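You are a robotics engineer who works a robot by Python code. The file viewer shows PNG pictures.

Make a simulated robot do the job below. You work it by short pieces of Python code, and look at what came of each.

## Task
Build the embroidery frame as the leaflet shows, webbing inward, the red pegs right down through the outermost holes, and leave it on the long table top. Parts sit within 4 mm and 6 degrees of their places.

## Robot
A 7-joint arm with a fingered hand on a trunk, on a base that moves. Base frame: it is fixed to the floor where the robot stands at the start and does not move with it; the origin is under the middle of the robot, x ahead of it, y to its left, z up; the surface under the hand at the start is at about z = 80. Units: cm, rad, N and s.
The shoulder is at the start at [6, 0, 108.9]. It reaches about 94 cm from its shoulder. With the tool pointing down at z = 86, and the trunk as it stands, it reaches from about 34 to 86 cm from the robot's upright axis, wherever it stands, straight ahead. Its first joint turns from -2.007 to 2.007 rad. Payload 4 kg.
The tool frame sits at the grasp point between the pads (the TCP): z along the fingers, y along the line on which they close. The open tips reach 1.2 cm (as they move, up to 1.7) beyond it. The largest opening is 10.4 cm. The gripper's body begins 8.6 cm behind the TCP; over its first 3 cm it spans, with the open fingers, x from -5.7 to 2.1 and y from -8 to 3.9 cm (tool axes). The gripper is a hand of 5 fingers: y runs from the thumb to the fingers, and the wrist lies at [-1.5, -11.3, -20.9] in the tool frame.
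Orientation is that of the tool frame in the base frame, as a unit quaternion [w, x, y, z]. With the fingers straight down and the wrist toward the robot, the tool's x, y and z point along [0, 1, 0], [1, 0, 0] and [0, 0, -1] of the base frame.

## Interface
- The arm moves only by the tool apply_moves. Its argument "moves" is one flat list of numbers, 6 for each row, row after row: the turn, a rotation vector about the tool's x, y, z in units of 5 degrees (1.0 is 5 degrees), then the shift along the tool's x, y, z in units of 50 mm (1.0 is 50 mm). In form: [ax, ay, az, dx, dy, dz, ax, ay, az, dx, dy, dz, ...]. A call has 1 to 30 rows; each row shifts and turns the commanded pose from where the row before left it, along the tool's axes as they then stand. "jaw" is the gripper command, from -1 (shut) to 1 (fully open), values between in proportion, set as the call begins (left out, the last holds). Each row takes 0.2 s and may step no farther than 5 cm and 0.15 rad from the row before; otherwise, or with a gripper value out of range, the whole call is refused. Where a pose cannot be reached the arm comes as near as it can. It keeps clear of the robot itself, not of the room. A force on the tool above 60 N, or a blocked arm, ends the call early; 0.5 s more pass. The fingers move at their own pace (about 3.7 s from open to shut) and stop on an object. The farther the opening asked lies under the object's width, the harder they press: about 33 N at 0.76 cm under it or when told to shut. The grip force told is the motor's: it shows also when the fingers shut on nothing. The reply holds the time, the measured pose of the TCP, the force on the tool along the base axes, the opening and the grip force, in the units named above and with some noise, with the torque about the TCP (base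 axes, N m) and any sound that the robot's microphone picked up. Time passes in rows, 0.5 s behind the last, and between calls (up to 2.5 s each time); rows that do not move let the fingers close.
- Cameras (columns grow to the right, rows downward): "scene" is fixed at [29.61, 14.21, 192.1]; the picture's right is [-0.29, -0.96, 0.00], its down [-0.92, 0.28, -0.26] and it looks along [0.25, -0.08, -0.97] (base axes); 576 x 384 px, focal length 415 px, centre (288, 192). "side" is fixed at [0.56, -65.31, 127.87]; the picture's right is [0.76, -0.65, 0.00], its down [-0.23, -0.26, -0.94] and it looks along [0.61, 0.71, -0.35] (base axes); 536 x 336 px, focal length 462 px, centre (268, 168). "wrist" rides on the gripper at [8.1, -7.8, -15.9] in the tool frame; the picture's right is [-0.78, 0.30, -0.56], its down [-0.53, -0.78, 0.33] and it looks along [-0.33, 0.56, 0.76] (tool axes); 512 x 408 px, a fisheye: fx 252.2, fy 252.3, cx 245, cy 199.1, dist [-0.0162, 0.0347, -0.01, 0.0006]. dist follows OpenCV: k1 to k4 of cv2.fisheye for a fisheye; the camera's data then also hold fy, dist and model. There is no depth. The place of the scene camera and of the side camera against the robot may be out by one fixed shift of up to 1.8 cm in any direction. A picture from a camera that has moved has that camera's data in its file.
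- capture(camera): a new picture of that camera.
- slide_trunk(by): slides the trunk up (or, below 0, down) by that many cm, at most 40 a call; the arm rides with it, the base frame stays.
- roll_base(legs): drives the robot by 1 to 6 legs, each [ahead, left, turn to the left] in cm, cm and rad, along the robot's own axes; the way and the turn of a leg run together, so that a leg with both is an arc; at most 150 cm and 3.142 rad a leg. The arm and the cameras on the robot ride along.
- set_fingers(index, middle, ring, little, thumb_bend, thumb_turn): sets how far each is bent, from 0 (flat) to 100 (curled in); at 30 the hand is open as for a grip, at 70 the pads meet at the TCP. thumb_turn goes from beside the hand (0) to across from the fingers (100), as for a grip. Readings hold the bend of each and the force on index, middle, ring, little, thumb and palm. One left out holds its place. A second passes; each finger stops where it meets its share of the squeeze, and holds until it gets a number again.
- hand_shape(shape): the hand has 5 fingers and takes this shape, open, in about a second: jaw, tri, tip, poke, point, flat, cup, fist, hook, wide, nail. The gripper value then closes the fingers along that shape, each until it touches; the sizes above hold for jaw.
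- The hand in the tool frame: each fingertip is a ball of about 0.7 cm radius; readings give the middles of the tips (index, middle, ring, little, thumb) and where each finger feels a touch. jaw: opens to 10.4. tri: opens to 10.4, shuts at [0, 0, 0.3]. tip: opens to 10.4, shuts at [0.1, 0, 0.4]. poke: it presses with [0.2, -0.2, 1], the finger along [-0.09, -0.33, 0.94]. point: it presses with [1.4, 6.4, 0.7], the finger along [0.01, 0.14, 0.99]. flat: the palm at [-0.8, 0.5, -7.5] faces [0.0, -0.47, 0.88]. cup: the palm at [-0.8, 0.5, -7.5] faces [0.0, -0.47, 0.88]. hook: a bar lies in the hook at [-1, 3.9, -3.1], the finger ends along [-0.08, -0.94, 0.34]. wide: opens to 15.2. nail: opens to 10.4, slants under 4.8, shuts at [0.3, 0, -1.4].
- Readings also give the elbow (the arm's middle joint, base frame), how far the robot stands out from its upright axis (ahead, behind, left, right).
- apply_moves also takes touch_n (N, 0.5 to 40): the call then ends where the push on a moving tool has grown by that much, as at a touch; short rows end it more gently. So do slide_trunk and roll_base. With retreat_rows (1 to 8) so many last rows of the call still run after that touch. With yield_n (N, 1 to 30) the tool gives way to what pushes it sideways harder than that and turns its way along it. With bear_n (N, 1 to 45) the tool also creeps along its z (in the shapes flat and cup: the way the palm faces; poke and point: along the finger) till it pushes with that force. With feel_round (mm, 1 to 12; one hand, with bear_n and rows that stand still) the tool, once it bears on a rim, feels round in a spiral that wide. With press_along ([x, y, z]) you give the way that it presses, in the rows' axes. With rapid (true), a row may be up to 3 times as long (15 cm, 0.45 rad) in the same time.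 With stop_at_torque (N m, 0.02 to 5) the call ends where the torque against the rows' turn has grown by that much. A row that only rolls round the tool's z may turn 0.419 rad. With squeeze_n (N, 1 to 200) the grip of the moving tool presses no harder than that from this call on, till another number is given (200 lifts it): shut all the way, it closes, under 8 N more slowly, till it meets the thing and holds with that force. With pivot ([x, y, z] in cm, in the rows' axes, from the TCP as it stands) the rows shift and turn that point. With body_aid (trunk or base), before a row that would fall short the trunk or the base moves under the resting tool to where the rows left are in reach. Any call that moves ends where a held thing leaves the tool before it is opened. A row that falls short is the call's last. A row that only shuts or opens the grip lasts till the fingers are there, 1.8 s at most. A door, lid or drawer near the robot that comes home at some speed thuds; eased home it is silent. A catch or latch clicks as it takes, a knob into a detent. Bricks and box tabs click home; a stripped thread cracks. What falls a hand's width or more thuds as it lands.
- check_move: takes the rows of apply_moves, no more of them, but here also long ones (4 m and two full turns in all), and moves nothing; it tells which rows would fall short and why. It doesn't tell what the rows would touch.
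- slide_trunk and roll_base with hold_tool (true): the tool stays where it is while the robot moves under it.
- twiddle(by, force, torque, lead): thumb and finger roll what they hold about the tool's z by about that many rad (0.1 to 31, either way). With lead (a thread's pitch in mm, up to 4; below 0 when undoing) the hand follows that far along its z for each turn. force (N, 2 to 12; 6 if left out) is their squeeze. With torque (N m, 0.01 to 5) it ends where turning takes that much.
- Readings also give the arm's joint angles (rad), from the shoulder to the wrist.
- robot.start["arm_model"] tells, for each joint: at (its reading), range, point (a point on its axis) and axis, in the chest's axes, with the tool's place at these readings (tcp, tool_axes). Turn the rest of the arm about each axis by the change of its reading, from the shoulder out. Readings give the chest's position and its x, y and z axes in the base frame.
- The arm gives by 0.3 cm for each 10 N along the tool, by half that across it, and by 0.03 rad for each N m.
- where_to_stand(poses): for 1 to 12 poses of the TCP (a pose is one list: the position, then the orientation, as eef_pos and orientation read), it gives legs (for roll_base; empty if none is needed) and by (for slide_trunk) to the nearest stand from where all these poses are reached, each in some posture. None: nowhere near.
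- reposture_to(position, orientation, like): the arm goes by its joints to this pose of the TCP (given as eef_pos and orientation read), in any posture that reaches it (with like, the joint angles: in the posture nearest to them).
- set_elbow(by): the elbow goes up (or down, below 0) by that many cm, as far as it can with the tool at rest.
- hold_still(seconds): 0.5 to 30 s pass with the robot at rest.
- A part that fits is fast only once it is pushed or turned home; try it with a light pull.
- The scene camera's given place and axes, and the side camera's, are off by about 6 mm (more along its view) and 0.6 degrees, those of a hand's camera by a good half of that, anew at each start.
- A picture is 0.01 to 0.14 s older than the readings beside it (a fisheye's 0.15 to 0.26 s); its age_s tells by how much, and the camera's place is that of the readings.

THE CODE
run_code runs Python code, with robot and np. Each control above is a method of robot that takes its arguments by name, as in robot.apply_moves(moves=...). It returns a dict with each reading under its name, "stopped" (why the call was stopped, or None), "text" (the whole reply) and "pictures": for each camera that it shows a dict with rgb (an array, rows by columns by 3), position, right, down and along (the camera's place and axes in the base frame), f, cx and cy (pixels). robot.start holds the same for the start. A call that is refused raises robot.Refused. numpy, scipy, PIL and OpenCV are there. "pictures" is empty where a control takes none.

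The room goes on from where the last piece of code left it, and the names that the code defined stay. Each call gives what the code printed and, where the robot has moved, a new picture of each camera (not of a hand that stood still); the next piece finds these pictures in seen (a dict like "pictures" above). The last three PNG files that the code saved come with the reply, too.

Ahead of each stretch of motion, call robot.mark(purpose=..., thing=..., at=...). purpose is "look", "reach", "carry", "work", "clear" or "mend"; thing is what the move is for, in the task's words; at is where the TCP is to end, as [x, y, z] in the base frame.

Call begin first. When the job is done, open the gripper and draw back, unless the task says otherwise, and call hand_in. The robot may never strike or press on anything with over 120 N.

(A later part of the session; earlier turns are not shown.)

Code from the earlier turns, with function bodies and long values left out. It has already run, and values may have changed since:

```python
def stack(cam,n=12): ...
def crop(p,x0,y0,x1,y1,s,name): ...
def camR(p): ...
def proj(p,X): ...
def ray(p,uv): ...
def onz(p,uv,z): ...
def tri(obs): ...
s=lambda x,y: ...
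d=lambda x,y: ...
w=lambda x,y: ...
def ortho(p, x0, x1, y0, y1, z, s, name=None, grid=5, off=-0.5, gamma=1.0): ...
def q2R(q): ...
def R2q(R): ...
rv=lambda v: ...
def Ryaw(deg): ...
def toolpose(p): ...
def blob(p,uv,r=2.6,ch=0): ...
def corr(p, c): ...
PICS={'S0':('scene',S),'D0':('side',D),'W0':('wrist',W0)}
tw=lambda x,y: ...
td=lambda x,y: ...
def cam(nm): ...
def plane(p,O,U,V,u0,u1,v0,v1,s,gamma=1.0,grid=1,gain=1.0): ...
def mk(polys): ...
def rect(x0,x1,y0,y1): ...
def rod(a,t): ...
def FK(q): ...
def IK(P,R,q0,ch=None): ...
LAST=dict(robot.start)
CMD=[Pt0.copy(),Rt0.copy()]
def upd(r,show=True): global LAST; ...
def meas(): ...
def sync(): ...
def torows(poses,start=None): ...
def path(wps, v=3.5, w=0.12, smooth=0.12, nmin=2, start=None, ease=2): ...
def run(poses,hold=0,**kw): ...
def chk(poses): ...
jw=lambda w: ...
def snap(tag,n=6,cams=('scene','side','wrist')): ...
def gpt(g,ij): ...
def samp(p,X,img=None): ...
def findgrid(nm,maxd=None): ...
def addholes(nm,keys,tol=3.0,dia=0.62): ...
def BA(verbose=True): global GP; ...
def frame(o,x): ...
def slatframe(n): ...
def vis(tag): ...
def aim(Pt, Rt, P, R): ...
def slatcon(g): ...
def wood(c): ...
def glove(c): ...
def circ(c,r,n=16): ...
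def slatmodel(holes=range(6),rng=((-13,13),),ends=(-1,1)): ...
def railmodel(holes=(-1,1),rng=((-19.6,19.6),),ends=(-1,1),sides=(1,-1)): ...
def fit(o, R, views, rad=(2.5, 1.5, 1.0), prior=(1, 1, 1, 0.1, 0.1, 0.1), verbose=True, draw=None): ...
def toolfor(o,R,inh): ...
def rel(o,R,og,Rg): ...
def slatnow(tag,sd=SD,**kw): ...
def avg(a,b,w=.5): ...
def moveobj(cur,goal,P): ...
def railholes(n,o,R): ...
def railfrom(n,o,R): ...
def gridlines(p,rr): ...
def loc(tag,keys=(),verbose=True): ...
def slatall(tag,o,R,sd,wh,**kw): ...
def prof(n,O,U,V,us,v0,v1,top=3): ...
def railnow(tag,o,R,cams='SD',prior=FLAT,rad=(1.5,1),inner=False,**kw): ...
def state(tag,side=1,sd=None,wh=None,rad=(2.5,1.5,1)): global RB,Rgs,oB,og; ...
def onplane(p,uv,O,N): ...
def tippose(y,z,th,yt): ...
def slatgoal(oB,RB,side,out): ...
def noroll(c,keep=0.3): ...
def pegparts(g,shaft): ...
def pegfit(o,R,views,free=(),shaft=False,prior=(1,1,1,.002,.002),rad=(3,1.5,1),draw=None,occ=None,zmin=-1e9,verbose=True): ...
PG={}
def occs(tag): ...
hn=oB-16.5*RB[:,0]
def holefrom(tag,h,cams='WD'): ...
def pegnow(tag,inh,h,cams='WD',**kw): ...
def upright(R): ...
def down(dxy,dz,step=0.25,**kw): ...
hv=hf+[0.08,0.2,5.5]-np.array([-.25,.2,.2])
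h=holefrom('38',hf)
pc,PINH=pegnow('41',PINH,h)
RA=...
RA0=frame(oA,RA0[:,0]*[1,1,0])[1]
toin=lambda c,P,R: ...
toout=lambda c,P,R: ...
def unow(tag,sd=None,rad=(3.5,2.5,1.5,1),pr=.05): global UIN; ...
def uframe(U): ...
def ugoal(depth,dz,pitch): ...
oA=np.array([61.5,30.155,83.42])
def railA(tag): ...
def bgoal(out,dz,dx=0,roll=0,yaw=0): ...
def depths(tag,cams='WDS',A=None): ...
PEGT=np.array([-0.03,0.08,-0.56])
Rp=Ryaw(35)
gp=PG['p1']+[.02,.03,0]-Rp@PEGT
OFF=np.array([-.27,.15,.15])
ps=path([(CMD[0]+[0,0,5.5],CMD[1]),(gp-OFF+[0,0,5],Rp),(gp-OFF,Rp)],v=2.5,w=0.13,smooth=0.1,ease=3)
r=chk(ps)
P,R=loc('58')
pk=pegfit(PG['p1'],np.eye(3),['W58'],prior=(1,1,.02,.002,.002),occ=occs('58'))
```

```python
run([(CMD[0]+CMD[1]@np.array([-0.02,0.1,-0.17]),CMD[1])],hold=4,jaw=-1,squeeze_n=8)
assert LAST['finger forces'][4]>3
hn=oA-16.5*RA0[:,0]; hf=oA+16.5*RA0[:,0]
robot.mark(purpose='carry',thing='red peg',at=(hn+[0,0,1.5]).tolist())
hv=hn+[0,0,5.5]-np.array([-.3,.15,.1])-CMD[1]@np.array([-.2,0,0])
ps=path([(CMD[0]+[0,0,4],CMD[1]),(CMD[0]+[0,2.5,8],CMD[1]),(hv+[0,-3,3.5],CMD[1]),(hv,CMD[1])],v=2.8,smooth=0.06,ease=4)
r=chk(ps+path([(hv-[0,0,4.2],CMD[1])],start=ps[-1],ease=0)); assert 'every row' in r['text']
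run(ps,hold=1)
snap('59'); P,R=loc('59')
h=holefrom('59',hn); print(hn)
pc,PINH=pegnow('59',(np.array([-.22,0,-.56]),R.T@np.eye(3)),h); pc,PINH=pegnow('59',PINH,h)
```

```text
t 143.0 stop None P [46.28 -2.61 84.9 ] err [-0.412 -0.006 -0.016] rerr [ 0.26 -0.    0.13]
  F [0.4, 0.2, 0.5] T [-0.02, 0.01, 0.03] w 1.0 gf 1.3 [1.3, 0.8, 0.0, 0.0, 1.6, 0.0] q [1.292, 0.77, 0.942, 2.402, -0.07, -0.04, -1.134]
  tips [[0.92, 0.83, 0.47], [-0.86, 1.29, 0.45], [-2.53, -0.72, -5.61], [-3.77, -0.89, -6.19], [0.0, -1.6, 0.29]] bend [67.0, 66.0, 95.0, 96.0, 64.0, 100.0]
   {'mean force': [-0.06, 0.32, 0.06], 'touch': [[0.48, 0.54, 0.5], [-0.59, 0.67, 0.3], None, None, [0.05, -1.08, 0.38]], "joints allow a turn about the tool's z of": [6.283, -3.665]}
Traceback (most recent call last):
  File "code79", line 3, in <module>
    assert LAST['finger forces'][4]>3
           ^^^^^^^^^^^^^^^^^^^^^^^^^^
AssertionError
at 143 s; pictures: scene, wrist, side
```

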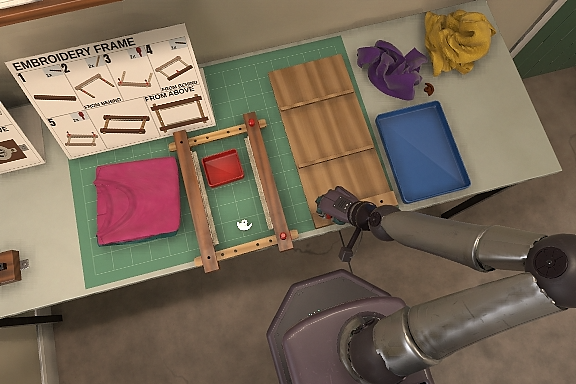

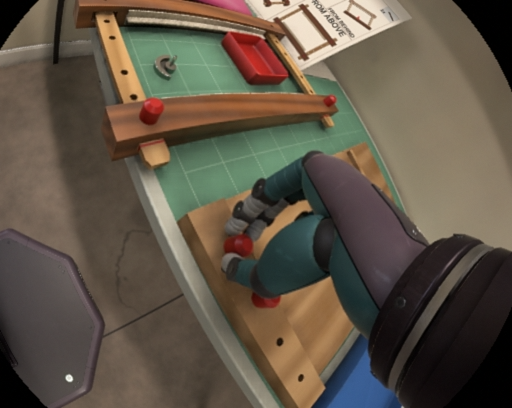

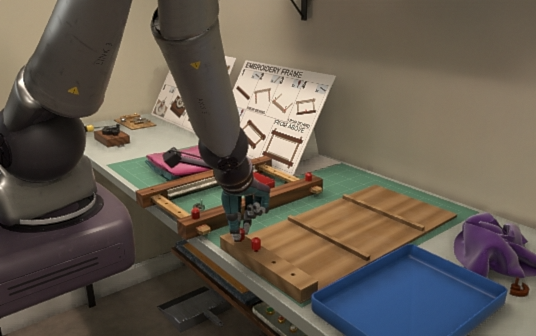

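```python
hn=oA-16.5*RA0[:,0]; hf=oA+16.5*RA0[:,0]
robot.mark(purpose='carry',thing='red peg',at=(hn+[0,0,1.5]).tolist())
hv=hn+[0,0,5.5]-np.array([-.3,.15,.1])-CMD[1]@np.array([-.2,0,0])
ps=[tuple(CMD)]*2+path([(CMD[0]+[0,0,4],CMD[1]),(CMD[0]+[0,2.5,8],CMD[1]),(hv+[0,-3,3.5],CMD[1]),(hv,CMD[1])],v=2.8,smooth=0.06,ease=4)
r=chk(ps+path([(hv-[0,0,4.2],CMD[1])],start=ps[-1],ease=0)); assert 'every row' in r['text']
run(ps,hold=1)
snap('59'); P,R=loc('59')
h=holefrom('59',hn); print(hn)
pc,PINH=pegnow('59',(np.array([-.22,0,-.56]),R.T@np.eye(3)),h); pc,PINH=pegnow('59',PINH,h)
```

```text
23 every row is in reach
fingertips at the last pose, as now bent (base frame): [[45.2, 31.7, 84.2], [46.6, 30.5, 84.3], [45.9, 28.0, 90.3], [46.4, 26.9, 90.9], [43.7, 29.5, 84.4]]
t 148.3 stop None P [45.02 30.47 88.8 ] err [-0.167  0.036 -0.02 ] rerr [ 0.05  0.1  -0.03]
  F [-0.5, 0.0, 0.2] T [0.02, -0.03, -0.02] w 0.94 gf 6.1 [3.2, 3.8, 0.0, 0.0, 4.6, 0.0] q [-0.478, 0.461, 0.375, 2.22, 1.004, -0.304, -0.916]
  tips [[0.88, 0.67, 0.39], [-0.92, 1.18, 0.25], [-2.55, -0.56, -6.53], [-3.73, -0.45, -6.98], [0.0, -1.44, 0.31]] bend [69.0, 67.0, 100.0, 100.0, 65.0, 100.0]
   {'touch': [[0.39, 0.39, 0.57], [-0.72, 0.68, 0.3], None, None, [0.04, -0.93, 0.32]], "joints allow a turn about the tool's z of": [5.76, -4.014]}
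loc 59 0 216 med 0.07 P [44.968 30.686 88.727] -cmd [-0.219  0.252 -0.093] [ 0.05 -0.07  0.07] -read [ 0.158  0.043 -0.11 ] [-0.02 -0.07  0.06]
 hole [45.022 30.345 83.392] [[-0.29, 0.09], [0.1, -0.07]] [array([45.039, 30.341, 83.42 ]), array([44.953, 30.258, 83.42 ])]
[45.002 30.42  83.42 ]
 peg [('W59', 53), ('D59', 21)] top [44.975 30.369 89.409] axis [-0.014 -0.041  0.999] sd [0.032 0.012 0.034] [0.3 0.5] {} bias [-0.1  -0.17] chi 0.36
 tip-hole [0.025 0.231 1.022] axis at hole [0.04  0.274 0.   ] head gap 4.017 in hand [-0.263 -0.176 -0.682]
 peg [('W59', 53), ('D59', 21)] top [44.977 30.369 89.409] axis [-0.014 -0.042  0.999] sd [0.031 0.012 0.033] [0.3 0.5] {} bias [-0.11 -0.16] chi 0.43
 tip-hole [0.026 0.232 1.022] axis at hole [0.041 0.274 0.   ] head gap 4.017 in hand [-0.265 -0.175 -0.682]
at 148 s; pictures: scene, wrist, side, a.png
```

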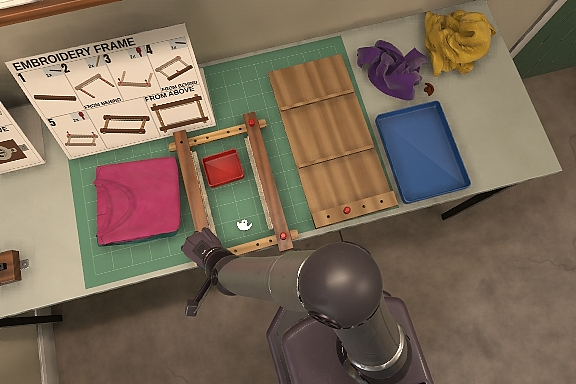

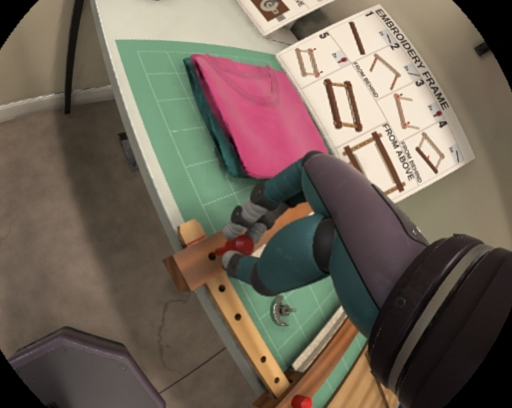

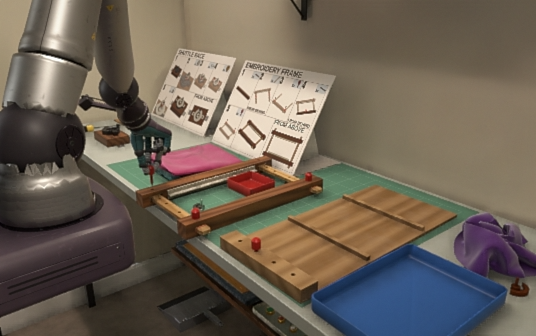

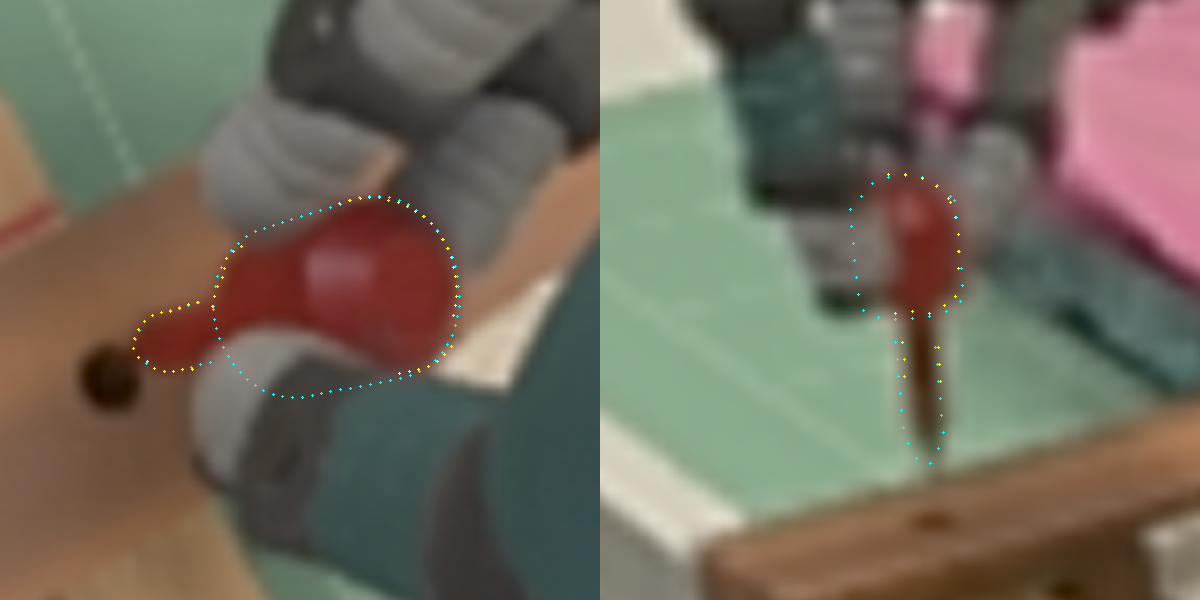

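```python
run(path([moveobj(pc,(h+[0,0.01,5.2],upright(pc[1])),vis('59')[0])],v=0.3,ease=0),hold=1)
snap('60'); loc('60'); pc,PINH=pegnow('60',PINH,h)
for t in('59','60'):
    o_,R_=railnow(t,oA,RA,'W',inner=True); print(o_+16.5*R_[:,0])
```

```text
t 149.2 stop None P [45.04 30.41 88.07] err [-0.183  0.019  0.079] rerr [ 0.19 -0.07 -0.03]
  F [0.4, 0.6, -0.5] T [0.0, 0.03, 0.0] w 0.97 gf 6.4 [3.2, 3.8, 0.1, 0.0, 4.6, 0.1] q [-0.548, 0.476, 0.307, 2.194, 1.117, -0.284, -1.021]
  tips [[0.88, 0.67, 0.39], [-0.92, 1.18, 0.25], [-2.55, -0.56, -6.53], [-3.73, -0.45, -6.98], [0.0, -1.44, 0.31]] bend [69.0, 67.0, 100.0, 100.0, 64.0, 100.0]
   {'touch': [[0.47, 0.44, 0.5], [-0.65, 0.83, 0.29], None, None, [-0.09, -0.88, 0.24]], "joints allow a turn about the tool's z of": [5.76, -4.014]}
loc 60 0 216 med 0.06 P [45.004 30.56  88.065] -cmd [-0.219  0.168  0.074] [ 0.34 -0.15  0.01] -read [ 0.104  0.138 -0.095] [ 0.19 -0.09  0.17]
 peg [('W60', 51), ('D60', 33)] top [45.011 30.27  88.782] axis [-0.028  0.012  1.   ] sd [0.027 0.011 0.026] [0.3 0.4] {} bias [-0.08 -0.12] chi 0.35
 tip-hole [ 0.128 -0.135  0.393] axis at hole [ 0.139 -0.14   0.   ] head gap 3.39 in hand [-0.258 -0.182 -0.707]
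 fit [('W59', 36)] d [-0.033  0.007  0.   ] [-0.   -0.    0.15] sd [0.013 0.048 0.003] [0.03 0.01 0.16] bias [-0.07  0.16] chi 0.17
[45.034 30.368 83.423]
 fit [('W60', 49)] d [-0.024 -0.003 -0.   ] [-0.   -0.    0.22] sd [0.013 0.021 0.003] [0.03 0.01 0.07] bias [-0.08 -0.  ] chi 0.17
[45.026 30.358 83.423]
at 149 s; pictures: scene, wrist, side, a.png
```

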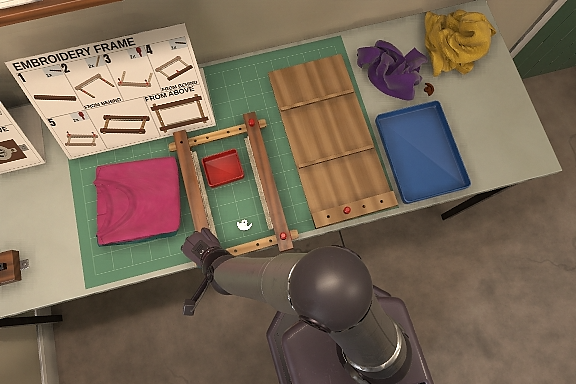

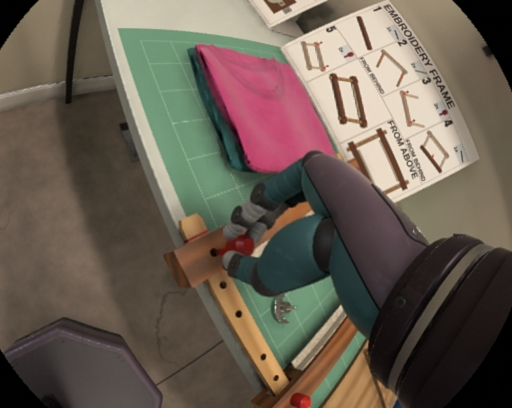

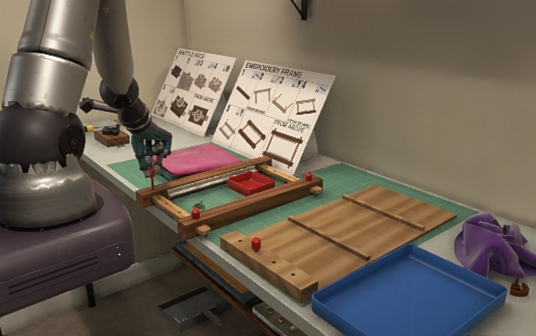

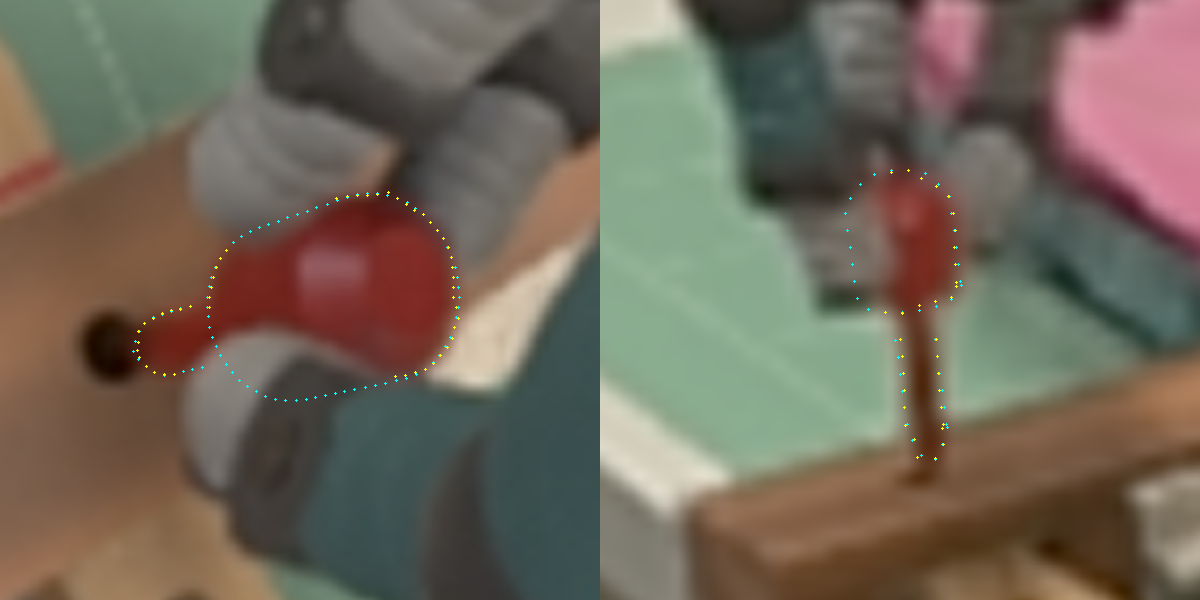

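```python
robot.mark(purpose='work',thing='red peg',at=(hn+[0,0,1.5]).tolist())
P0=CMD[0].copy(); run([(P0+[-0.1,0.13,-z],CMD[1]) for z in (0.1,0.3,0.55,0.8,1.08,1.35)],touch_n=3)
snap('61'); loc('61'); pc,PINH=pegnow('61',PINH,h)
```

```text
t 150.9 stop None P [44.89 30.59 86.66] err [-0.233  0.069  0.019] rerr [ 0.29 -0.12 -0.03]
  F [0.0, 0.3, -0.6] T [0.02, -0.04, 0.02] w 0.98 gf 6.0 [3.2, 3.7, 0.0, 0.1, 4.8, 0.0] q [-0.517, 0.527, 0.349, 2.196, 1.023, -0.332, -0.937]
  tips [[0.88, 0.67, 0.39], [-0.92, 1.18, 0.25], [-2.55, -0.56, -6.53], [-3.73, -0.45, -6.98], [0.0, -1.44, 0.31]] bend [69.0, 67.0, 100.0, 100.0, 64.0, 100.0]
   {'touch': [[0.43, 0.38, 0.62], [-0.66, 0.78, 0.23], None, None, [-0.18, -0.88, 0.23]], "joints allow a turn about the tool's z of": [5.76, -4.014]}
loc 61 0 198 med 0.06 P [44.938 30.597 86.648] -cmd [-0.184  0.076  0.007] [ 0.3  -0.08 -0.04] -read [ 0.054  0.094 -0.117] [ 0.09 -0.03  0.  ]
 peg [('W61', 32), ('D61', 21)] top [44.911 30.295 87.389] axis [-0.041 -0.037  0.998] sd [0.041 0.018 0.035] [0.8 1.1] {} bias [-0.23 -0.25] chi 0.51
 tip-hole [ 0.096  0.136 -0.995] axis at hole [0.055 0.099 0.   ] head gap 1.997 in hand [-0.248 -0.218 -0.729]
at 151 s; pictures: scene, wrist, side, a.png
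```

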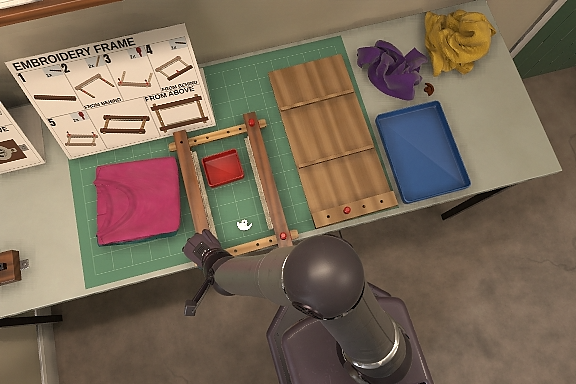

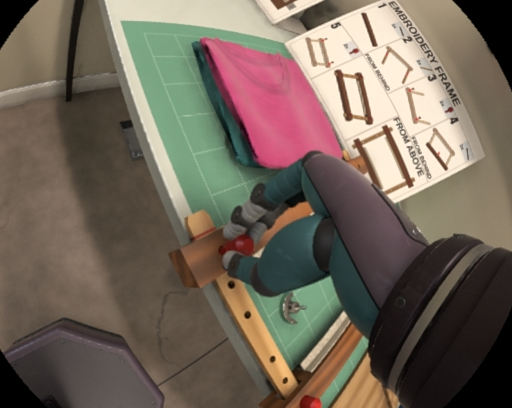

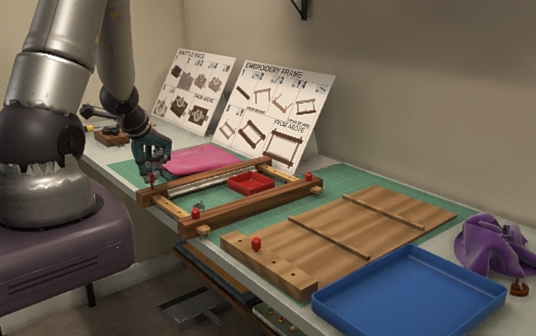

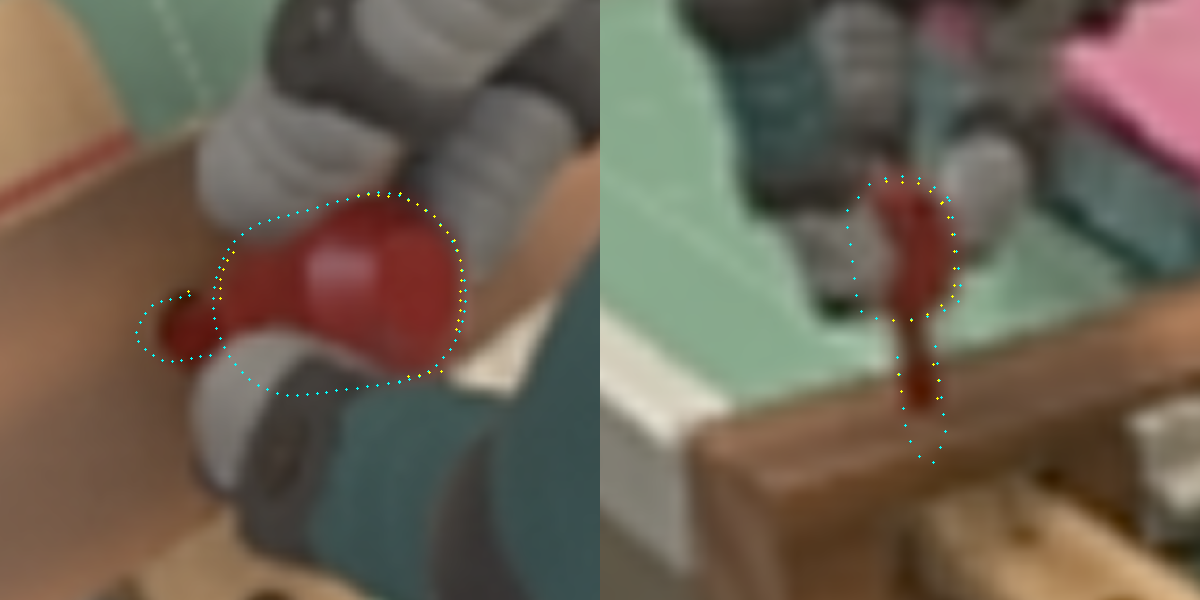

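```python
down([0.06,0.07],1.92,touch_n=3)
snap('62'); loc('62'); pc,PINH=pegnow('62',PINH,h); railA('62');
```

```text
t 153.0 stop None P [44.97 30.66 84.86] err [-0.213  0.069  0.139] rerr [ 0.24 -0.22 -0.02]
  F [0.1, 0.2, 0.8] T [0.02, -0.01, 0.03] w 0.97 gf 5.6 [2.5, 3.6, 0.0, 0.0, 4.7, 0.0] q [-0.487, 0.6, 0.386, 2.187, 0.927, -0.389, -0.864]
  tips [[0.92, 0.6, 0.37], [-0.89, 1.27, 0.39], [-2.55, -0.56, -6.53], [-3.73, -0.45, -6.98], [-0.09, -1.48, 0.28]] bend [70.0, 66.0, 100.0, 100.0, 64.0, 100.0]
   {'touch': [[0.4, 0.44, 0.39], [-0.7, 0.79, 0.36], None, None, [-0.13, -0.83, 0.32]], "joints allow a turn about the tool's z of": [5.76, -4.014]}
loc 62 0 185 med 0.06 P [44.987 30.763 84.818] -cmd [-0.195  0.172  0.097] [ 0.27 -0.08 -0.06] -read [ 0.224 -0.055 -0.027] [0.14 0.06 0.11]
 peg [('W62', 28), ('D62', 11)] top [45.019 30.443 85.415] axis [-0.092  0.002  0.996] sd [0.065 0.037 0.042] [3.4 3.8] {} bias [-0.02 -0.4 ] chi 0.51
 tip-hole [ 0.458  0.087 -2.956] axis at hole [0.185 0.093 0.   ] head gap 0.023 in hand [-0.295 -0.176 -0.585]
 fit [('S62', 109), ('D62', 101), ('W62', 66)] d [-0.04  -0.095 -0.049] [ 0.26 -0.02 -0.11] sd [0.02  0.012 0.021] [0.86 0.06 0.04] bias [ 0.12 -0.17 -0.1   0.21 -0.09 -0.03] chi 0.29
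at 153 s; pictures: scene, wrist, side, a.png
```

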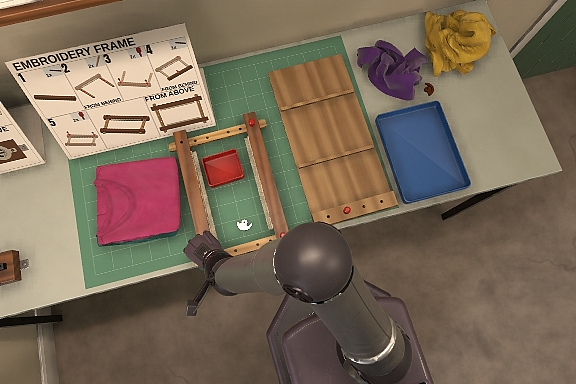

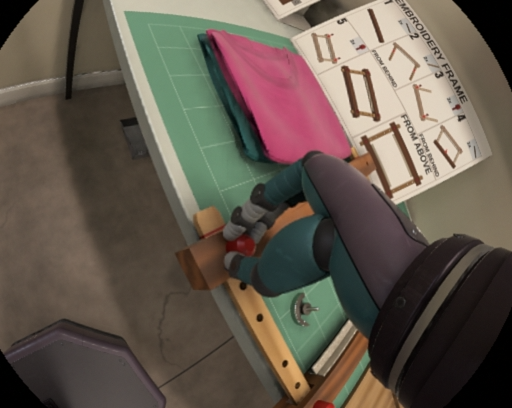

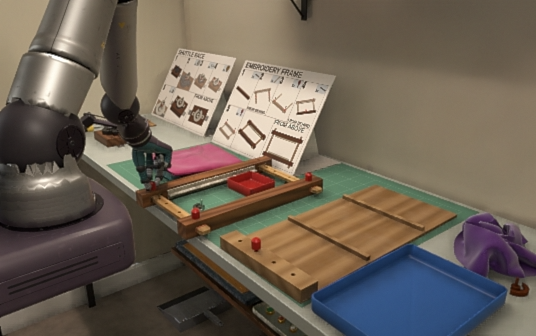

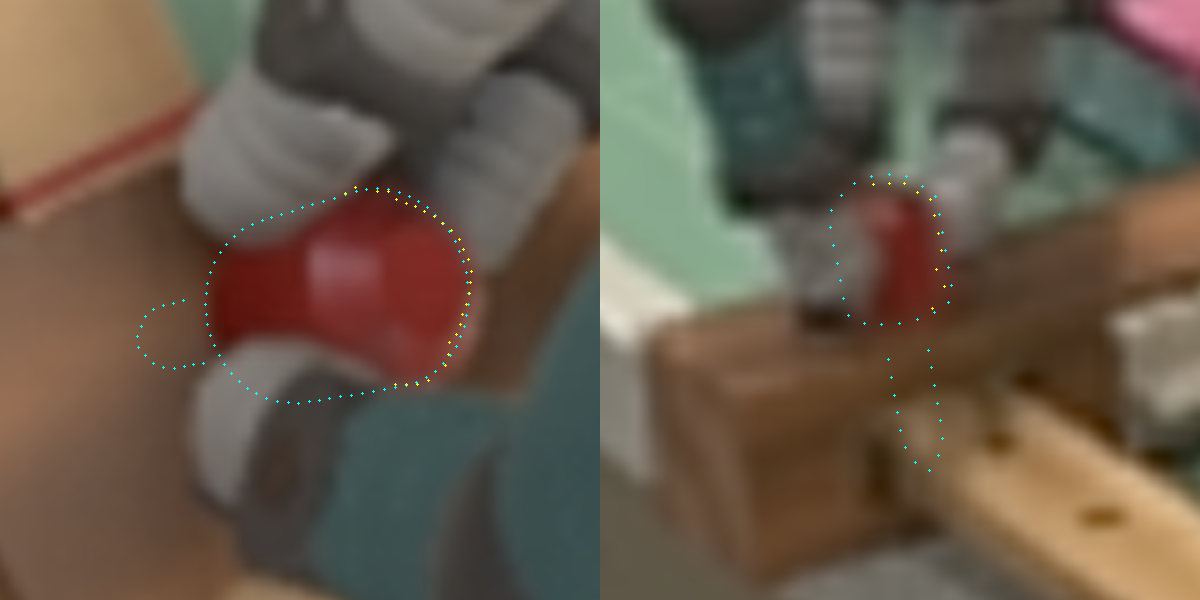

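```python
robot.mark(purpose='clear',thing='red peg',at=[45.0,30.6,89.0])
run([(CMD[0]+[0,0,-0.01],CMD[1])],jaw=jw(3.2))
Rp=Ryaw(15); gp=PG['p2']+[.02,.0,0]-Rp@PEGT; OFF=np.array([-.3,.08,.1])
robot.mark(purpose='reach',thing='red peg',at=gp.tolist())
ps=path([(CMD[0]+[0,0,5],CMD[1]),(gp-OFF+[0,0,5.2],Rp),(gp-OFF,Rp)],v=3,w=0.13,smooth=0.08,ease=4)
r=chk(ps); assert 'every row' in r['text']
run(ps,hold=2)
snap('63'); P,R=loc('63')
pk=pegfit(PG['p2'],np.eye(3),['W63'],prior=(1,1,.02,.002,.002),occ=occs('63')); print(R.T@(pk[0]-P),R.T@(PG['p2']-P))
for t in('58','63'):
    o_,R_=railnow(t,oA,RA,'SD'); print(o_+16.5*R_[:,0],o_-16.5*R_[:,0]); depths(t,A=(o_,R_@rv([0,0,np.pi])))
```

```text
t 154.6 stop None P [44.97 30.65 84.87] err [-0.213  0.059  0.159] rerr [ 0.24 -0.22 -0.02]
  F [-0.6, 0.3, 0.0] T [-0.01, -0.02, 0.0] w 3.15 gf 0.0 [0.0, 0.0, 0.1, 0.0, 0.0, 0.0] q [-0.483, 0.599, 0.386, 2.189, 0.922, -0.389, -0.862]
  tips [[0.91, 2.32, 0.37], [-0.89, 2.46, 0.44], [-2.46, -0.63, -5.56], [-3.57, -0.83, -6.32], [0.0, -2.43, 0.24]] bend [57.0, 57.0, 95.0, 97.0, 58.0, 100.0]
   {"joints allow a turn about the tool's z of": [5.76, -4.014]}
21 every row is in reach
fingertips at the last pose, as now bent (base frame): [[48.3, -6.0, 84.4], [48.9, -7.7, 84.4], [46.4, -10.1, 90.4], [46.5, -11.2, 91.1], [44.0, -8.1, 84.5]]
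t 160.0 stop None P [46.33 -7.52 84.68] err [-0.214  0.049 -0.126] rerr [0.14 0.18 0.11]
  F [0.8, -0.1, 0.5] T [-0.01, 0.03, 0.01] w 3.15 gf 0.0 [0.0, 0.0, 0.1, 0.0, 0.1, 0.0] q [1.244, 0.651, 0.775, 2.436, -0.333, -0.213, -0.599]
  tips [[0.91, 2.32, 0.37], [-0.89, 2.46, 0.44], [-2.53, -0.71, -5.61], [-3.66, -0.79, -6.19], [0.0, -2.43, 0.24]] bend [57.0, 57.0, 95.0, 96.0, 58.0, 100.0]
   {'mean force': [0.02, -0.06, -0.22], "joints allow a turn about the tool's z of": [6.283, -3.84]}
loc 63 0 185 med 0.02 P [46.19  -7.475 84.748] -cmd [-0.354  0.094 -0.058] [0.04 0.28 0.15] -read [-0.045 -0.016  0.033] [ 0.02  0.15 -0.05]
 peg [('W63', 72)] top [46.336 -7.546 85.465] axis [0. 0. 1.] sd [0.014 0.009 0.02 ] [0.1 0.1] {} bias [0.03] chi 0.18
[-0.104  0.119 -0.718] [-0.051  0.106 -0.718]
 fit [('S58', 144), ('D58', 111)] d [0.005 0.002 0.   ] [-0.   -0.   -0.02] sd [0.022 0.015 0.003] [0.03 0.01 0.06] bias [ 0.1   0.06 -0.11  0.22] chi 0.26
[44.997 30.423 83.423] [77.993 29.882 83.417]
 slat -1 WDS hole off [-0.011  0.056 -1.311]
 slat -1 S hole off [-0.034  0.072 -1.303]
 slat 1 WDS hole off [-0.066 -0.076 -1.269]
 slat 1 S hole off [-0.077 -0.079 -1.298]
 fit [('S63', 128), ('D63', 94)] d [0.014 0.004 0.   ] [-0.   -0.   -0.01] sd [0.026 0.016 0.003] [0.03 0.01 0.06] bias [ 0.09  0.06 -0.4   0.22] chi 0.26
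[44.988 30.419 83.423] [77.984 29.884 83.417]
 slat -1 WDS hole off [ 0.026  0.061 -1.308]
 slat -1 S hole off [ 0.016  0.068 -1.303]
 slat 1 WDS hole off [-0.047 -0.065 -1.293]
 slat 1 S hole off [-0.065 -0.082 -1.298]
at 160 s; pictures: scene, wrist, side
```

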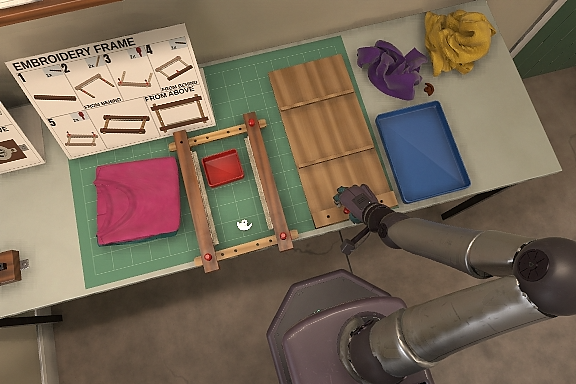

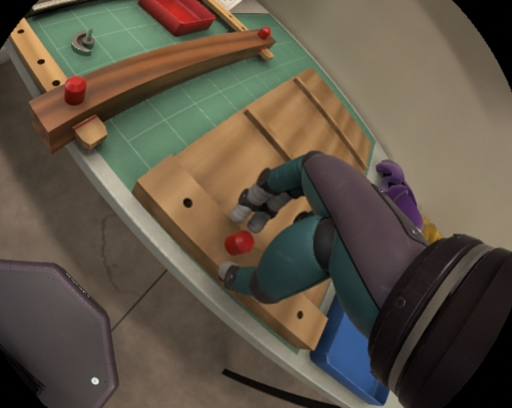

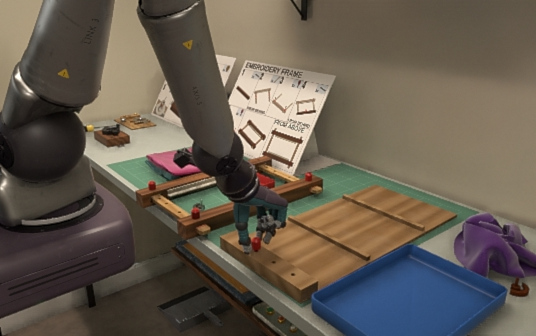

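```python
run([(CMD[0]+CMD[1]@np.array([-0.06,0.03,-0.16]),CMD[1])],hold=5,jaw=-1,squeeze_n=8)
assert LAST['finger forces'][4]>2
robot.mark(purpose='carry',thing='red peg',at=(hf+[0,0,1.5]).tolist())
hv=hf+[0,0,5.5]-np.array([-.25,.15,.1])-CMD[1]@np.array([-.2,0,0])
ps=path([(CMD[0]+[0,0,4],CMD[1]),(CMD[0]+[2,2,7.5],CMD[1]),(hv+[-2,-2,3],CMD[1]),(hv,CMD[1])],v=3,smooth=0.06,ease=4)
r=chk(ps+path([(hv-[0,0,4.2],CMD[1])],start=ps[-1],ease=0)); assert 'every row' in r['text']
run(ps,hold=1)
snap('64'); P,R=loc('64')
h=holefrom('64',hf); print(hf)
pc,PINH=pegnow('64',(np.array([-.22,0,-.56]),R.T@np.eye(3)),h); pc,PINH=pegnow('64',PINH,h)
```

```text
t 161.7 stop None P [46.3  -7.42 84.88] err [-0.288  0.199 -0.086] rerr [0.14 0.18 0.11]
  F [-0.7, 0.6, 0.1] T [0.0, -0.01, 0.04] w 0.99 gf 6.2 [2.8, 4.1, 0.0, 0.1, 5.3, 0.1] q [1.253, 0.644, 0.785, 2.44, -0.335, -0.206, -0.595]
  tips [[0.87, 0.93, 0.4], [-0.98, 1.48, 0.39], [-2.45, -0.62, -5.94], [-3.62, -0.79, -6.6], [0.06, -1.29, 0.31]] bend [68.0, 64.0, 98.0, 99.0, 66.0, 100.0]
   {'mean force': [0.02, 0.18, 0.05], 'touch': [[0.41, 0.62, 0.4], [-0.54, 1.01, 0.36], None, None, [-0.01, -0.71, 0.25]], "joints allow a turn about the tool's z of": [6.283, -3.84]}
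25 every row is in reach
fingertips at the last pose, as now bent (base frame): [[78.6, 31.1, 84.3], [79.6, 29.5, 84.3], [78.0, 27.4, 90.7], [78.1, 26.3, 91.3], [76.7, 29.7, 84.4]]
t 167.5 stop None P [78.08 29.91 89.04] err [-0.116 -0.023  0.22 ] rerr [-0.02  0.16  0.11]
  F [-0.4, 0.6, -0.7] T [0.01, -0.01, 0.02] w 0.9 gf 7.6 [3.2, 5.6, 0.0, 0.0, 7.0, 0.1] q [-0.586, 0.976, -0.248, 1.175, 0.157, 0.377, 0.12]
  tips [[0.79, 0.8, 0.47], [-0.98, 1.48, 0.39], [-2.69, -0.55, -6.5], [-3.72, -0.64, -6.95], [-0.07, -1.25, 0.3]] bend [70.0, 65.0, 100.0, 100.0, 67.0, 100.0]
   {'touch': [[0.36, 0.62, 0.4], [-0.67, 1.0, 0.42], None, None, [-0.12, -0.73, 0.31]], "joints allow a turn about the tool's z of": [1.396, -1.396]}
loc 64 0 165 med 0.09 P [78.085 30.057 88.887] -cmd [-0.111  0.124  0.067] [0.07 0.1  0.19] -read [ 0.09   0.141 -0.2  ] [ 0.02 -0.18  0.06]
 hole [78.042 29.841 83.363] [[0.33, -0.12], [-0.1, 0.06]] [array([77.983, 29.874, 83.42 ]), array([77.992, 29.735, 83.42 ])]
[77.998 29.89  83.42 ]
 peg [('W64', 49), ('D64', 11)] top [78.157 29.75  89.648] axis [ 0.004 -0.046  0.999] sd [0.049 0.029 0.069] [0.3 0.4] {} bias [-0.26  0.12] chi 0.53
 tip-hole [0.094 0.138 1.291] axis at hole [0.088 0.197 0.   ] head gap 4.286 in hand [-0.314 -0.012 -0.762]
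 peg [('W64', 48), ('D64', 11)] top [78.149 29.753 89.664] axis [ 0.004 -0.046  0.999] sd [0.045 0.028 0.062] [0.3 0.4] {} bias [-0.28  0.14] chi 0.51
 tip-hole [0.085 0.144 1.307] axis at hole [0.079 0.204 0.   ] head gap 4.301 in hand [-0.309 -0.019 -0.777]
at 167 s; pictures: scene, wrist, side, a.png
```

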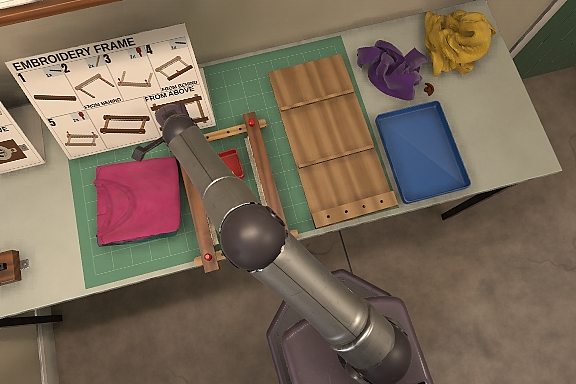

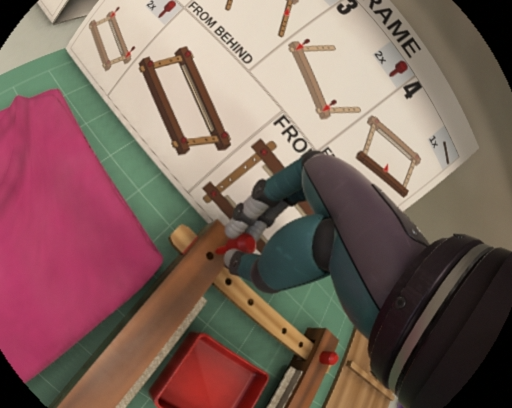

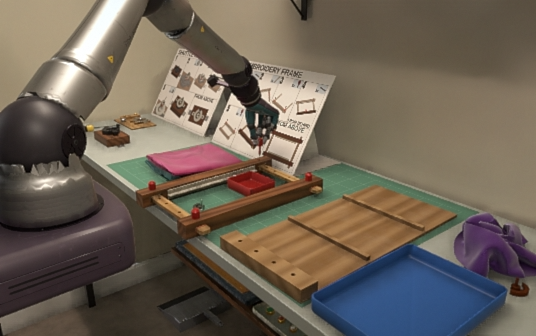

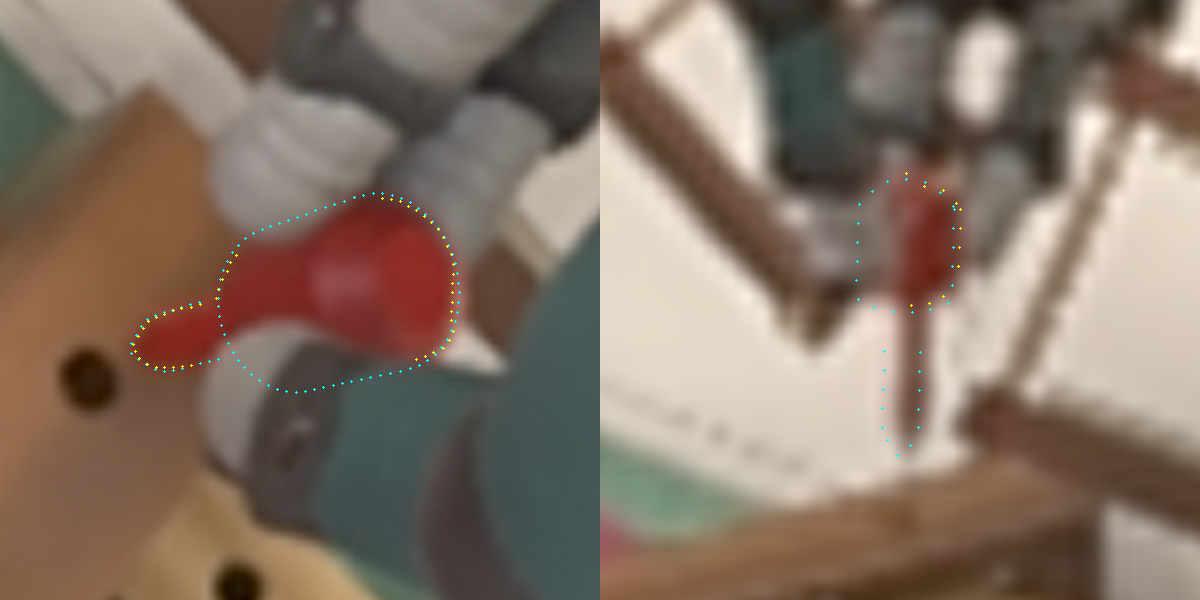

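```python
import inspect
def boost(tag):
    t,p=PICS['D'+tag]; q=dict(p); im=np.array(p['rgb']); im[...,1]*=0.72; q['rgb']=im; PICS['E'+tag]=(t,q)
boost('64'); h=np.array([77.99,29.87,83.41])
pc,PINH=pegnow('64',(np.array([-.4,.07,-.58]),PINH[1]),h,cams='WE'); pc,PINH=pegnow('64',PINH,h,cams='WE')
```

```text
peg [('W64', 50), ('E64', 25)] top [78.223 29.725 89.556] axis [ 0.004 -0.042  0.999] sd [0.04  0.025 0.053] [0.3 0.4] {} bias [-0.2  0. ] chi 0.6
 tip-hole [0.211 0.064 1.151] axis at hole [0.206 0.112 0.   ] head gap 4.146 in hand [-0.356  0.045 -0.67 ]
 peg [('W64', 49), ('E64', 25)] top [78.22  29.725 89.559] axis [ 0.004 -0.042  0.999] sd [0.04  0.025 0.053] [0.3 0.4] {} bias [-0.2   0.02] chi 0.6
 tip-hole [0.208 0.067 1.154] axis at hole [0.203 0.116 0.   ] head gap 4.149 in hand [-0.354  0.042 -0.673]
at 167 s; pictures: a.png
```

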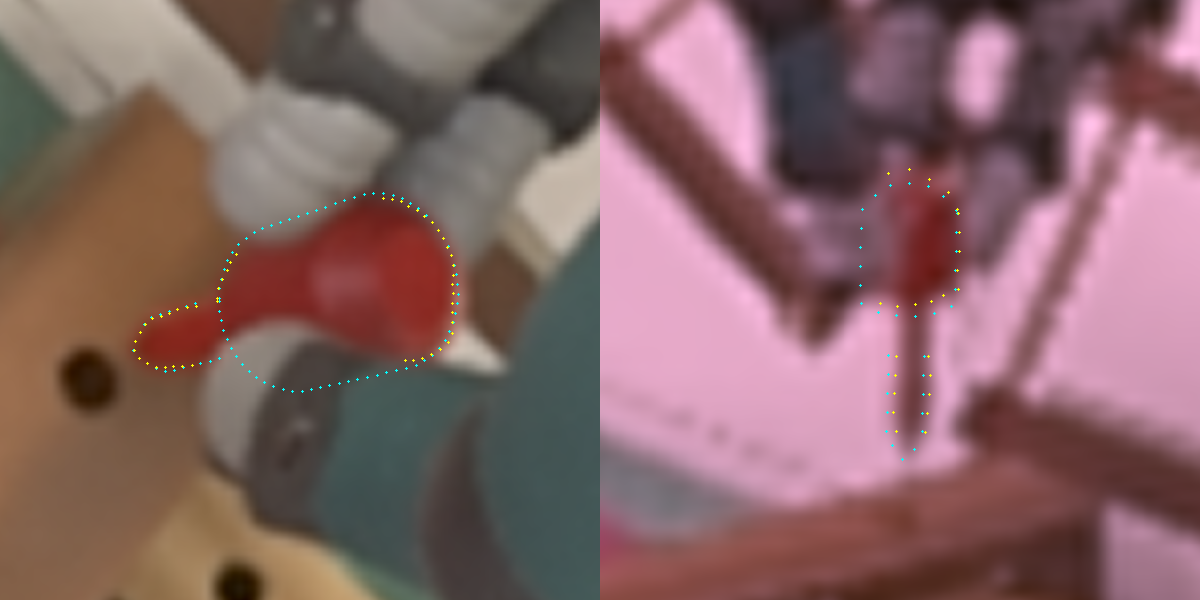

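```python
run(path([moveobj(pc,(h+[0,0.0,5.13],upright(pc[1])),vis('64')[0])],v=0.3,ease=0),hold=1)
snap('65'); loc('65'); boost('65'); pc,PINH=pegnow('65',PINH,h,cams='WE')
for t in('64','65'):
    o_,R_=railnow(t,oA,RA,'W',inner=True); print(o_-16.5*R_[:,0])
```

```text
t 168.8 stop None P [77.74 30.27 87.72] err [-0.229  0.221 -0.067] rerr [-0.    0.09 -0.05]
  F [0.0, 0.4, -0.7] T [0.02, 0.02, 0.02] w 0.9 gf 7.3 [3.2, 5.6, 0.1, 0.0, 7.1, 0.0] q [-0.639, 1.004, -0.305, 1.173, 0.138, 0.377, 0.166]
  tips [[0.79, 0.8, 0.47], [-0.98, 1.48, 0.39], [-2.69, -0.55, -6.5], [-3.72, -0.64, -6.95], [-0.07, -1.25, 0.3]] bend [70.0, 65.0, 100.0, 100.0, 67.0, 100.0]
   {'touch': [[0.47, 0.64, 0.5], [-0.72, 1.0, 0.4], None, None, [-0.16, -0.67, 0.24]], "joints allow a turn about the tool's z of": [1.396, -1.396]}
loc 65 0 158 med 0.09 P [77.785 30.203 87.818] -cmd [-0.184  0.154  0.031] [-0.02 -0.02 -0.07] -read [0.017 0.027 0.055] [ 0.12 -0.11 -0.01]
 peg [('W65', 44), ('E65', 28)] top [77.898 29.886 88.505] axis [-0.009  0.001  1.   ] sd [0.038 0.026 0.039] [0.6 0.8] {} bias [-0.08 -0.1 ] chi 0.38
 tip-hole [-0.046  0.012  0.095] axis at hole [-0.045  0.012  0.   ] head gap 3.095 in hand [-0.364  0.023 -0.672]
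 fit [('W64', 67)] d [0.028 0.067 0.   ] [ 0.   -0.    0.27] sd [0.013 0.014 0.003] [0.03 0.01 0.06] bias [0.04 0.08] chi 0.15
[77.969 29.9   83.417]
 fit [('W65', 60)] d [0.031 0.055 0.   ] [ 0.   -0.    0.25] sd [0.017 0.014 0.003] [0.03 0.01 0.06] bias [-0.13  0.07] chi 0.2
[77.967 29.907 83.417]
at 169 s; pictures: scene, wrist, side, a.png
```

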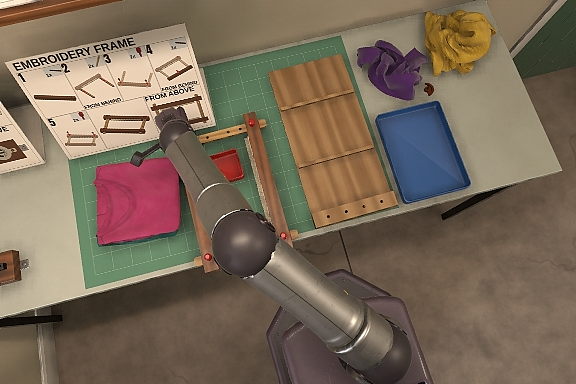

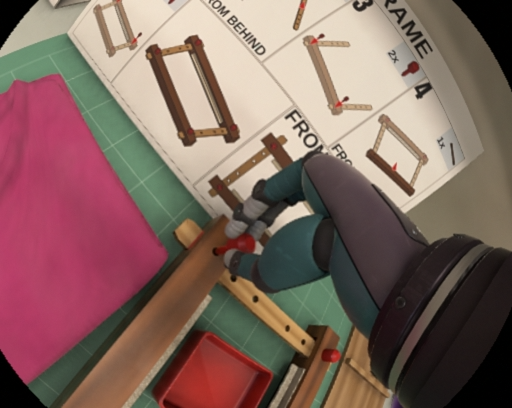

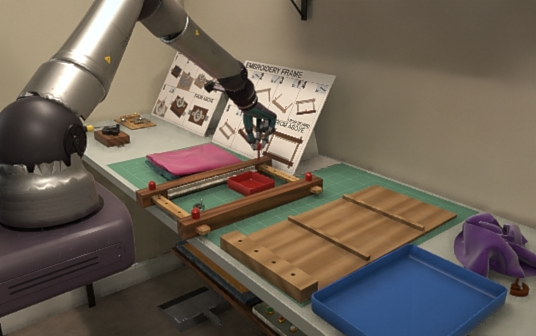

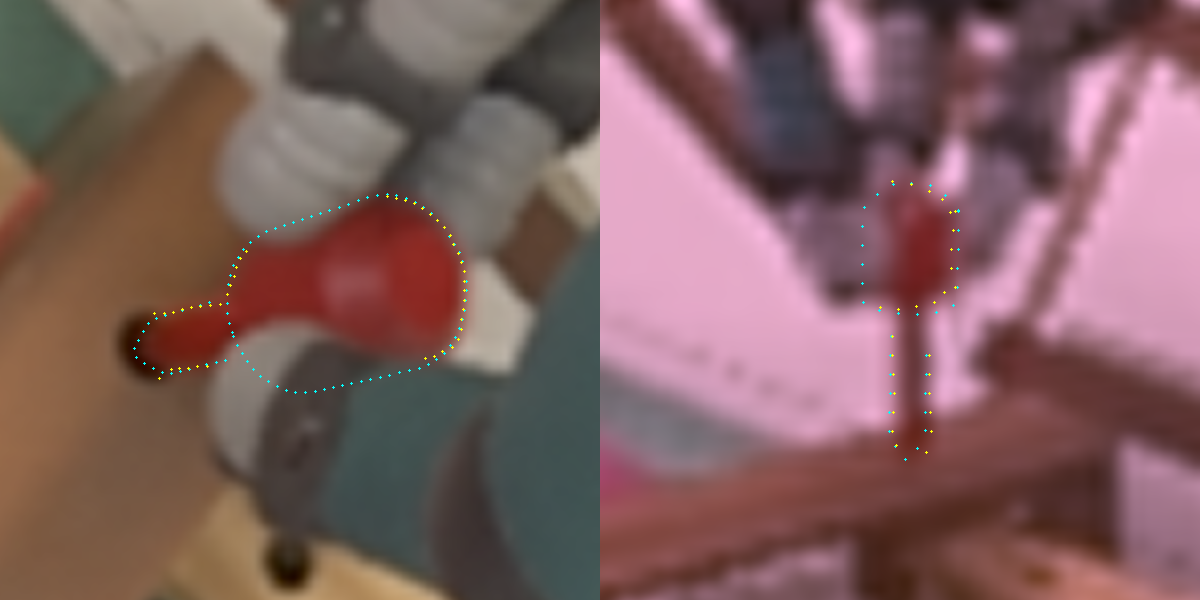

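```python
robot.mark(purpose='work',thing='red peg',at=(hf+[0,0,1.5]).tolist())
down([0.02,-0.02],3.0,touch_n=3)
snap('66'); loc('66'); pc,PINH=pegnow('66',PINH,h)
```

```text
t 171.7 stop None P [77.75 30.03 84.85] err [-0.239  0.001  0.063] rerr [-0.    0.09 -0.05]
  F [1.8, 0.7, 1.7] T [0.02, -0.03, 0.01] w 0.99 gf 7.3 [3.3, 7.2, 0.0, 0.0, 7.0, 0.1] q [-0.635, 1.051, -0.298, 1.176, 0.141, 0.325, 0.171]
  tips [[0.91, 0.85, 0.39], [-0.79, 1.47, 0.4], [-2.69, -0.55, -6.5], [-3.72, -0.64, -6.95], [-0.05, -1.18, 0.3]] bend [69.0, 65.0, 100.0, 100.0, 66.0, 100.0]
   {'touch': [[0.52, 0.57, 0.47], [-0.62, 1.02, 0.41], None, None, [-0.06, -0.74, 0.3]], "joints allow a turn about the tool's z of": [1.396, -1.571]}
loc 66 0 125 med 0.09 P [77.714 30.112 84.908] -cmd [-0.275  0.084  0.121] [-0.04 -0.06 -0.03] -read [ 0.17  -0.052 -0.012] [ 0.03 -0.07  0.09]
 peg [('W66', 38), ('D66', 13)] top [77.813 29.928 85.577] axis [-0.055  0.056  0.997] sd [0.058 0.033 0.042] [1.4 2.8] {} bias [-0.02 -0.2 ] chi 0.48
 tip-hole [ 0.098 -0.223 -2.817] axis at hole [-0.058 -0.064  0.   ] head gap 0.167 in hand [-0.232  0.044 -0.66 ]
at 172 s; pictures: scene, wrist, side, a.png
```

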